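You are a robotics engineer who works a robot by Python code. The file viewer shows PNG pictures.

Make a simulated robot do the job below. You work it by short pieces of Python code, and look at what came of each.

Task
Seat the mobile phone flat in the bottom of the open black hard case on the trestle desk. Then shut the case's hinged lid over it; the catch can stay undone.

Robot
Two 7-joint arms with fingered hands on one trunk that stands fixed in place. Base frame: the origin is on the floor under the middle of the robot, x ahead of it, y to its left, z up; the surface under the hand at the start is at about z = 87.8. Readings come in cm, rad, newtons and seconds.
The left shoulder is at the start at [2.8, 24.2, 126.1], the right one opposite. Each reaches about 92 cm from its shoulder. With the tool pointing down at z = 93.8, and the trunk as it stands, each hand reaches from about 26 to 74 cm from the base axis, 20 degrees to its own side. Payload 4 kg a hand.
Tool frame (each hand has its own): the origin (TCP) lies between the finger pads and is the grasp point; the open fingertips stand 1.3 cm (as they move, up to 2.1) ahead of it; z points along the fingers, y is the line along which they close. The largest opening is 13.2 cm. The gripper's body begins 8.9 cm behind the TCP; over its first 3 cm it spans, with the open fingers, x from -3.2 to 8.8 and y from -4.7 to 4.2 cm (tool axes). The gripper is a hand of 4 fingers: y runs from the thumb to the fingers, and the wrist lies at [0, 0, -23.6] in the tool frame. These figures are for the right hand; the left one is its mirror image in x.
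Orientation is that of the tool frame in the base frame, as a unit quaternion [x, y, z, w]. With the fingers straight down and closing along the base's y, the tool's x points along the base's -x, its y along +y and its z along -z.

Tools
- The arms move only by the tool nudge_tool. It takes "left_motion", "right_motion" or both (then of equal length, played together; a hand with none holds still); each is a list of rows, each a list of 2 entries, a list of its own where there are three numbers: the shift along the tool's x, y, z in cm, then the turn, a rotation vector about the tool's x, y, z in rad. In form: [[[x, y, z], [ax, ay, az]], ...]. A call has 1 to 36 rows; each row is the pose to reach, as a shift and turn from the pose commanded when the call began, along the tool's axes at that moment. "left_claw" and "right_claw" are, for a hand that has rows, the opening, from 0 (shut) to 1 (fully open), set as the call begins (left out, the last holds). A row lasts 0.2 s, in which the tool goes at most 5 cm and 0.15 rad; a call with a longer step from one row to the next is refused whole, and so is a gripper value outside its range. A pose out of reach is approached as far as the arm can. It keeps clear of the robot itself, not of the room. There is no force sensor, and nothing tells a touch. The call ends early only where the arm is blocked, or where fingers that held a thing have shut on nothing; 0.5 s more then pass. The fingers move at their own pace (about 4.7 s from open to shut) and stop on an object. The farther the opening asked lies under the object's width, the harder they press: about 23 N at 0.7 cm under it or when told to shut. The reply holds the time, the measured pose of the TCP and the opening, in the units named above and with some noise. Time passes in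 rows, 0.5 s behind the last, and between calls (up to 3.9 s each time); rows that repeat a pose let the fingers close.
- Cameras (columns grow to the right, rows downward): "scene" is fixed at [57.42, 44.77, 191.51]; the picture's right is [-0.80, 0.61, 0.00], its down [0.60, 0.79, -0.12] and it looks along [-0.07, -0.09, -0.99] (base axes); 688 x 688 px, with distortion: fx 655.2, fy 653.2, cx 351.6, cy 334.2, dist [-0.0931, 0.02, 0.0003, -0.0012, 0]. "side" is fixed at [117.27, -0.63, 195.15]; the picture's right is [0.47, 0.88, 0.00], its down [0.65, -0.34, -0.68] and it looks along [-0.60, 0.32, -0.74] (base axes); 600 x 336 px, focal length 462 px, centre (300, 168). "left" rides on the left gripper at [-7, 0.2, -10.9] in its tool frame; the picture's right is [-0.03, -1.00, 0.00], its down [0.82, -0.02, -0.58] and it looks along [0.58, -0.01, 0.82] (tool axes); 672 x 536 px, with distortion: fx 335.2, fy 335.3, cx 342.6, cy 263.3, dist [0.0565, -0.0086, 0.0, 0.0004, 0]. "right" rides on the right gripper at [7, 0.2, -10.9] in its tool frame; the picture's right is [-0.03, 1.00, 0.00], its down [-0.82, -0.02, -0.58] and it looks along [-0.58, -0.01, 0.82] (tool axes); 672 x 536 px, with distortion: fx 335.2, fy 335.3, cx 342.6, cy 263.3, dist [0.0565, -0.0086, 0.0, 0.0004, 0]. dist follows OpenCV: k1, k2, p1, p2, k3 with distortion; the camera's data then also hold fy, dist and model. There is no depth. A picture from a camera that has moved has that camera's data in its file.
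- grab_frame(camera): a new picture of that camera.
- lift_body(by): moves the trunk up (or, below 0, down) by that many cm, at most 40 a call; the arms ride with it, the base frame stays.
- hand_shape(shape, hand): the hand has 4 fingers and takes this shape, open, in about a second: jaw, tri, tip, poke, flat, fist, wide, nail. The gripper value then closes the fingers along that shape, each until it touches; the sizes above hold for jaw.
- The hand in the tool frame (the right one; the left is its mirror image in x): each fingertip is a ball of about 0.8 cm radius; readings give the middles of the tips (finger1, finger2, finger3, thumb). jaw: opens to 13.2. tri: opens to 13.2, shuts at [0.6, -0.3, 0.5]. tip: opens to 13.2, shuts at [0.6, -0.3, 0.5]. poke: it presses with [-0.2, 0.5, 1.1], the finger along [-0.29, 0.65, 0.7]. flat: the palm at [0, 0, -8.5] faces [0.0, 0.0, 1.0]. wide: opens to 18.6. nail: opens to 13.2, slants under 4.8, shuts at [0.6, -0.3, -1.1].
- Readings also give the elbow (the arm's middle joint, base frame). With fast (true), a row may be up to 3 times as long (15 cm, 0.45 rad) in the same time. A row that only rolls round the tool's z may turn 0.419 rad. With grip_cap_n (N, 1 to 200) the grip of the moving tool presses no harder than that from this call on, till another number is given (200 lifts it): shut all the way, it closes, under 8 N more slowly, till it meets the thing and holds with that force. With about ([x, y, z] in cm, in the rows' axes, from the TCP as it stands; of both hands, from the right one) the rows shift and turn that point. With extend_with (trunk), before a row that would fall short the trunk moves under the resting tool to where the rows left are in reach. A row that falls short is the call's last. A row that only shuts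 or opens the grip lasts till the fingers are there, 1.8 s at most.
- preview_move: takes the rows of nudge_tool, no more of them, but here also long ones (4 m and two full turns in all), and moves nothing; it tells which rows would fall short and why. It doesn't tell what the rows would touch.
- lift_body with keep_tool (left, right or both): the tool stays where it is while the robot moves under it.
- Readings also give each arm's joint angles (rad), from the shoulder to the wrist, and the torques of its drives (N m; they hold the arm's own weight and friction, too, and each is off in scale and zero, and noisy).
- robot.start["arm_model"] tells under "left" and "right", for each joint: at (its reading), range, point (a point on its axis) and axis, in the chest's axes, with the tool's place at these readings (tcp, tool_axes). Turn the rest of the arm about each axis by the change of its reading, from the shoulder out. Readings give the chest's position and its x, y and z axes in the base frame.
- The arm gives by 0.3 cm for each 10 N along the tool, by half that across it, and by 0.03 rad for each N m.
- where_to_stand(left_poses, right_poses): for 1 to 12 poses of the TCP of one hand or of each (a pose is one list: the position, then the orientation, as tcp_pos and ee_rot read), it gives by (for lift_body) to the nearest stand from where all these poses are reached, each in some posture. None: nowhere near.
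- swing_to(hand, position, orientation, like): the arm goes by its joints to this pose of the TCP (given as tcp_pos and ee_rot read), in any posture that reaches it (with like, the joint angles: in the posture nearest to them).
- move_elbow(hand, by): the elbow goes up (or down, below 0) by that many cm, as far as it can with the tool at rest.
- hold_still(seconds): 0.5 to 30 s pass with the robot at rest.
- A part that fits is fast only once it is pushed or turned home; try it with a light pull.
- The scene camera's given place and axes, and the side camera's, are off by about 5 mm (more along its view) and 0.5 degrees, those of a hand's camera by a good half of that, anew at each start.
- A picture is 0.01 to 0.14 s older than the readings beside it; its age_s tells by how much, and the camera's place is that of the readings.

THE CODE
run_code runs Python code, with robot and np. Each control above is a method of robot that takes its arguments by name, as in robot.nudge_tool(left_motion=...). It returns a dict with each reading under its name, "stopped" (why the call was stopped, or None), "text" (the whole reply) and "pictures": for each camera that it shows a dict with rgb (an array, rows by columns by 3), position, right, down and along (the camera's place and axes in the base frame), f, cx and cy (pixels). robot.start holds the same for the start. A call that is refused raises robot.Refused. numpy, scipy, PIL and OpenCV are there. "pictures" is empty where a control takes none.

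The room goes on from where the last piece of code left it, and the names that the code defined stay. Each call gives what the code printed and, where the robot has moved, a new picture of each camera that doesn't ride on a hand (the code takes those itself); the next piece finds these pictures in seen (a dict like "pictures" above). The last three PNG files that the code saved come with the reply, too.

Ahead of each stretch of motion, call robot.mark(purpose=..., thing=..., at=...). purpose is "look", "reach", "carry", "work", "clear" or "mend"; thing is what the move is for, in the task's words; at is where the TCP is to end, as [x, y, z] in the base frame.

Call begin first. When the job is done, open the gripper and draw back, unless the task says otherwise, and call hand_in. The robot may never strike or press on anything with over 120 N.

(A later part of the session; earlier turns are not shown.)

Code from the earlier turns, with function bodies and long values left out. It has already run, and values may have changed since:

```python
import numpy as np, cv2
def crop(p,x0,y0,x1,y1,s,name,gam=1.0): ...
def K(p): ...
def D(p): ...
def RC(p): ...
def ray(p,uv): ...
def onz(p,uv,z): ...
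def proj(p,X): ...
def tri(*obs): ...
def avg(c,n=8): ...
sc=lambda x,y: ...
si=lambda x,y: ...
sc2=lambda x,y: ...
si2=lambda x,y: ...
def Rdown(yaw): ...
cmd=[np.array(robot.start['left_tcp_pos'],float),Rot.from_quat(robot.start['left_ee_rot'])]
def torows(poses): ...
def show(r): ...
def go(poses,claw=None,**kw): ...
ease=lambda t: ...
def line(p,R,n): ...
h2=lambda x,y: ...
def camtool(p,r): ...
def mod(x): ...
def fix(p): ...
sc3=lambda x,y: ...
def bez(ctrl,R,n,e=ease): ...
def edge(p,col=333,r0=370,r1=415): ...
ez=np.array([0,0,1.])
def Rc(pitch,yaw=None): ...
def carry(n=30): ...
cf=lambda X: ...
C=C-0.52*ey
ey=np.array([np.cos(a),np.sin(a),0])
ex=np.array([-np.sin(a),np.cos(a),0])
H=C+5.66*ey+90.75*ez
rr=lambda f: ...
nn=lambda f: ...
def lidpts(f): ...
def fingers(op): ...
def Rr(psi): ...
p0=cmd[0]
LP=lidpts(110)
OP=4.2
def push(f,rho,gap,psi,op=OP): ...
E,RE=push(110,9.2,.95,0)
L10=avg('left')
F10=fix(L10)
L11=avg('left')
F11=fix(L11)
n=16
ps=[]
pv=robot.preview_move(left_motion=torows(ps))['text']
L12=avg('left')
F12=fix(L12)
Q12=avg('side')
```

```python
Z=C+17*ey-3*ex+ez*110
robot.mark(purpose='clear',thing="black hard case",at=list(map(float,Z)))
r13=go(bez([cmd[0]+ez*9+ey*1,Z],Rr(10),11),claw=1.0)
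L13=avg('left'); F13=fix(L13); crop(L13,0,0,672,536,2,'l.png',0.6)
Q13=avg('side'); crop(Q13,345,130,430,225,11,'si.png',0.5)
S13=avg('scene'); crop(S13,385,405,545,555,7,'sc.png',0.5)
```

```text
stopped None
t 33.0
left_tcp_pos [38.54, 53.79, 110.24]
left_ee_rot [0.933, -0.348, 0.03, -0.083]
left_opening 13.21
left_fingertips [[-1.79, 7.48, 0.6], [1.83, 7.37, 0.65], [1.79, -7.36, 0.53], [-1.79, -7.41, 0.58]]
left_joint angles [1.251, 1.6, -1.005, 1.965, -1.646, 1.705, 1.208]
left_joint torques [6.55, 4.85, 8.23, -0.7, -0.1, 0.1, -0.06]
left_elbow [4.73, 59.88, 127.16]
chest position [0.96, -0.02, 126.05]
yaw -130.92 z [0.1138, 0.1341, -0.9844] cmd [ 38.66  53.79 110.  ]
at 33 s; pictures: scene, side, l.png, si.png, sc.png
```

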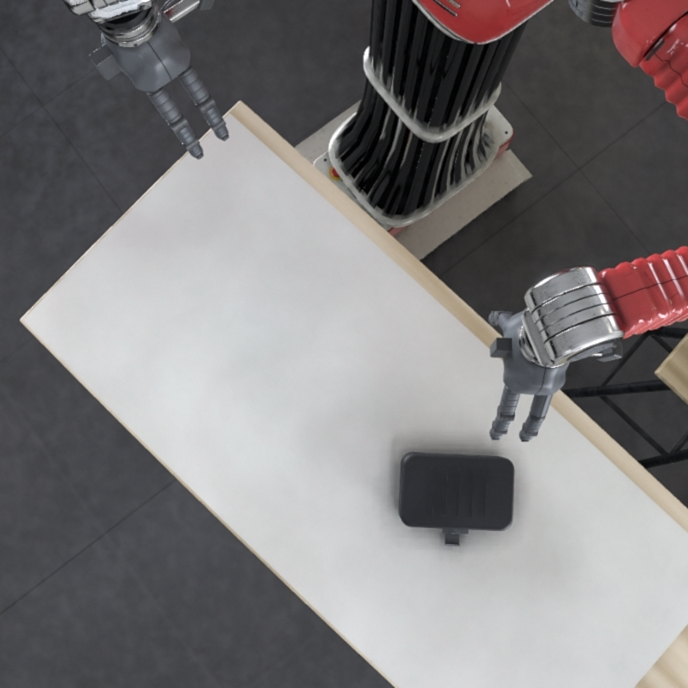

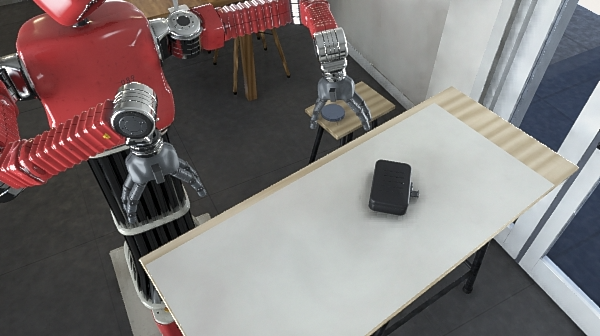

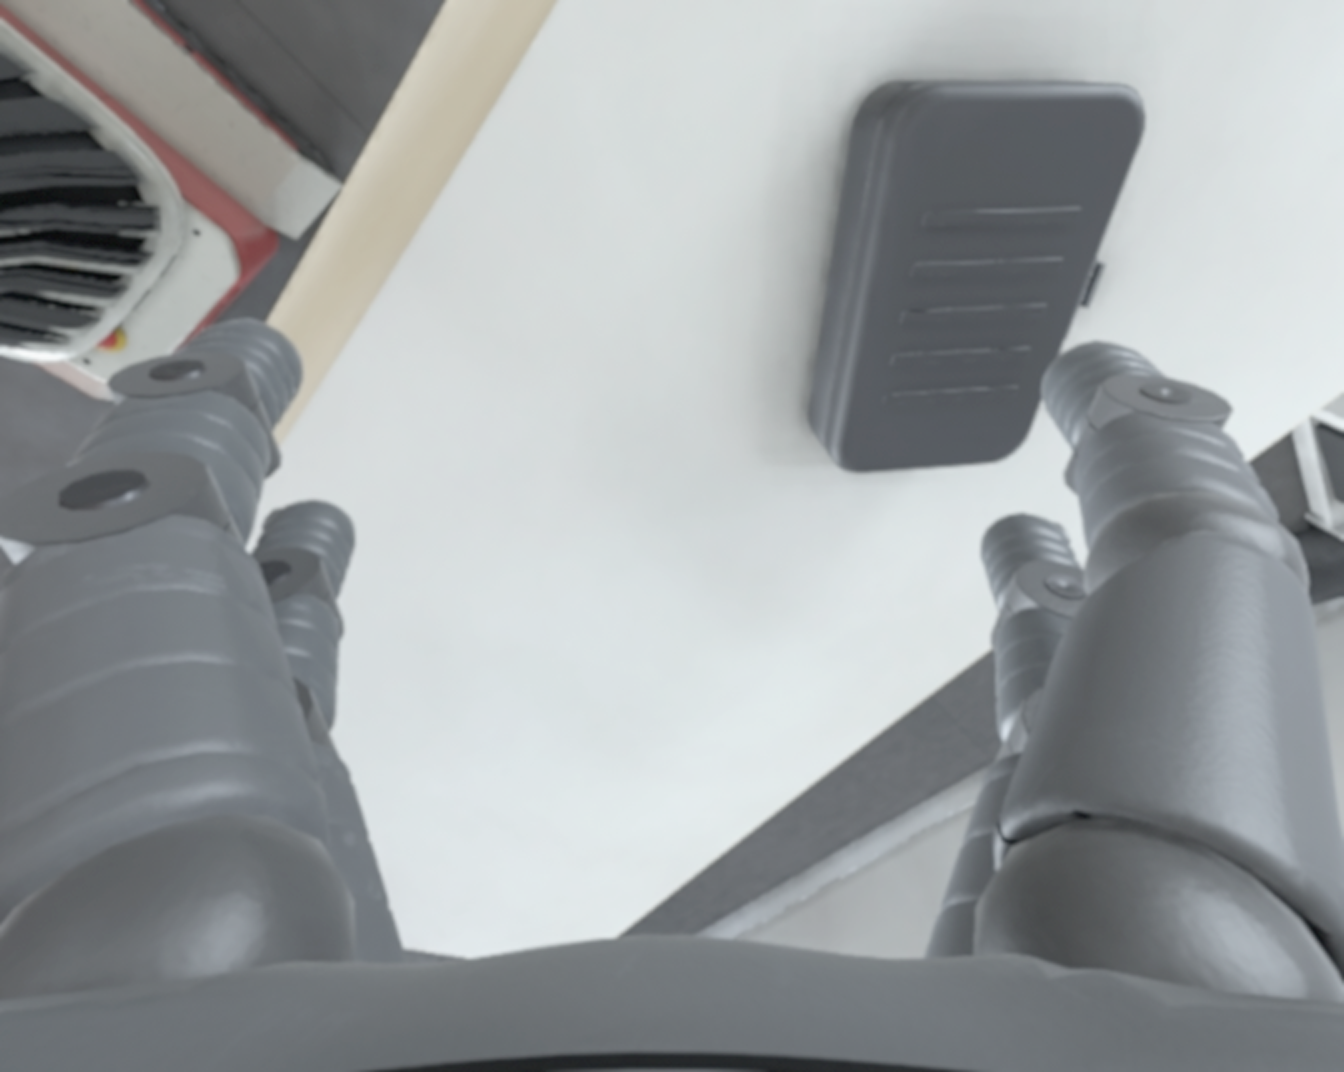

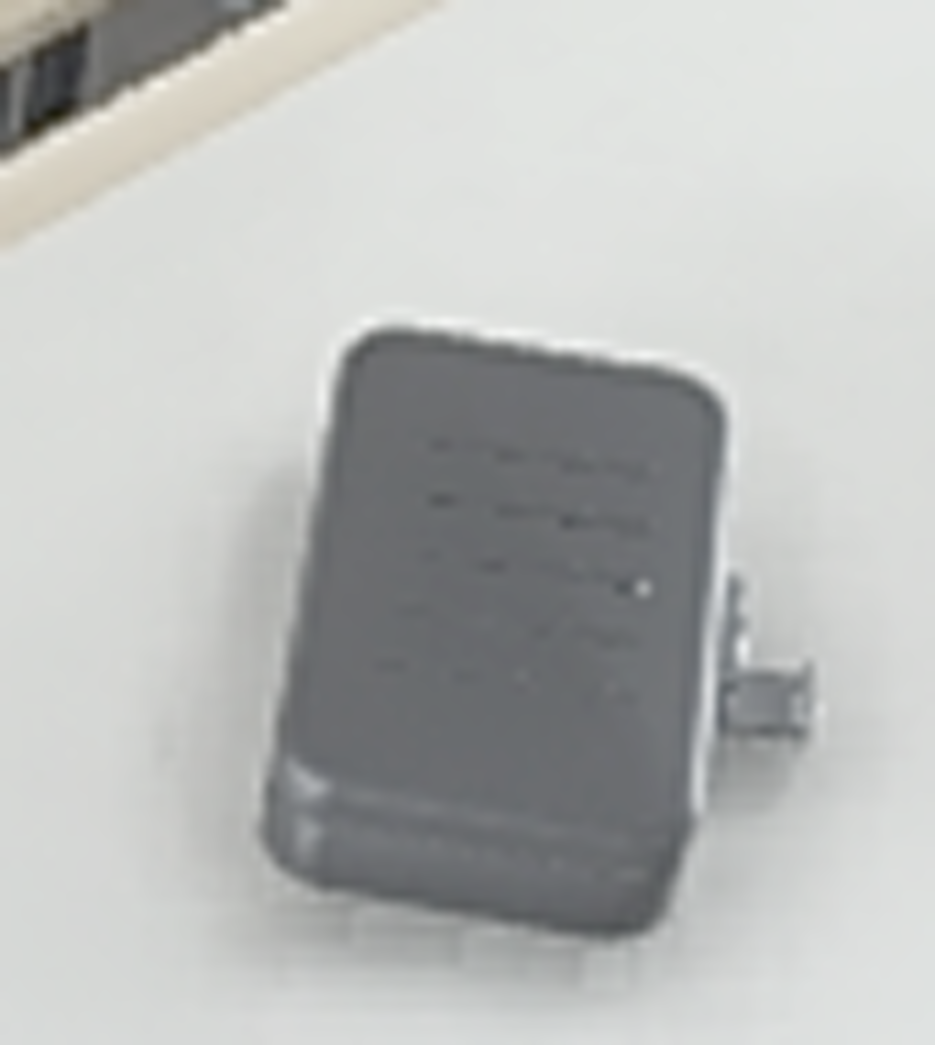

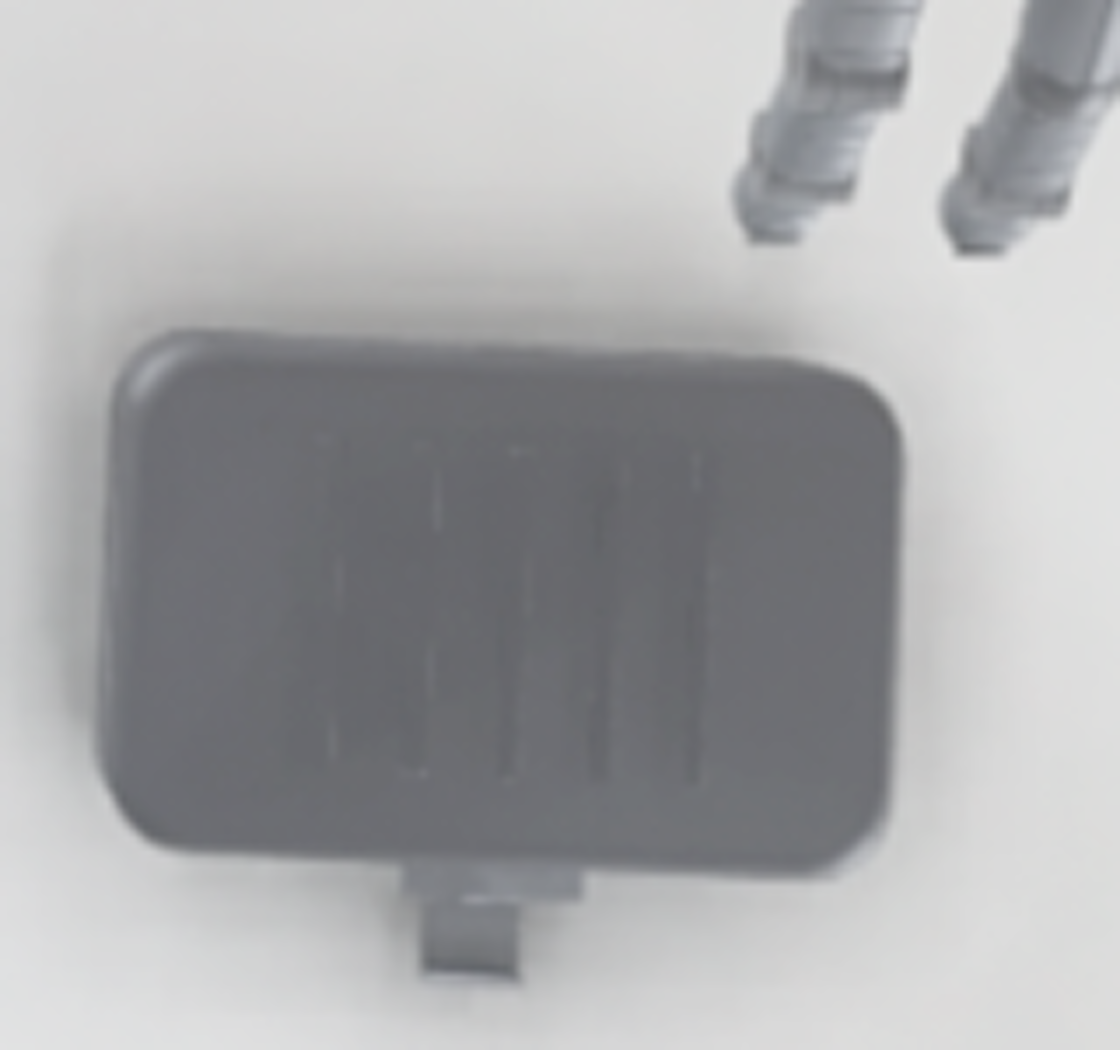

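Request:
hand_in()

```text
Handed in.
```

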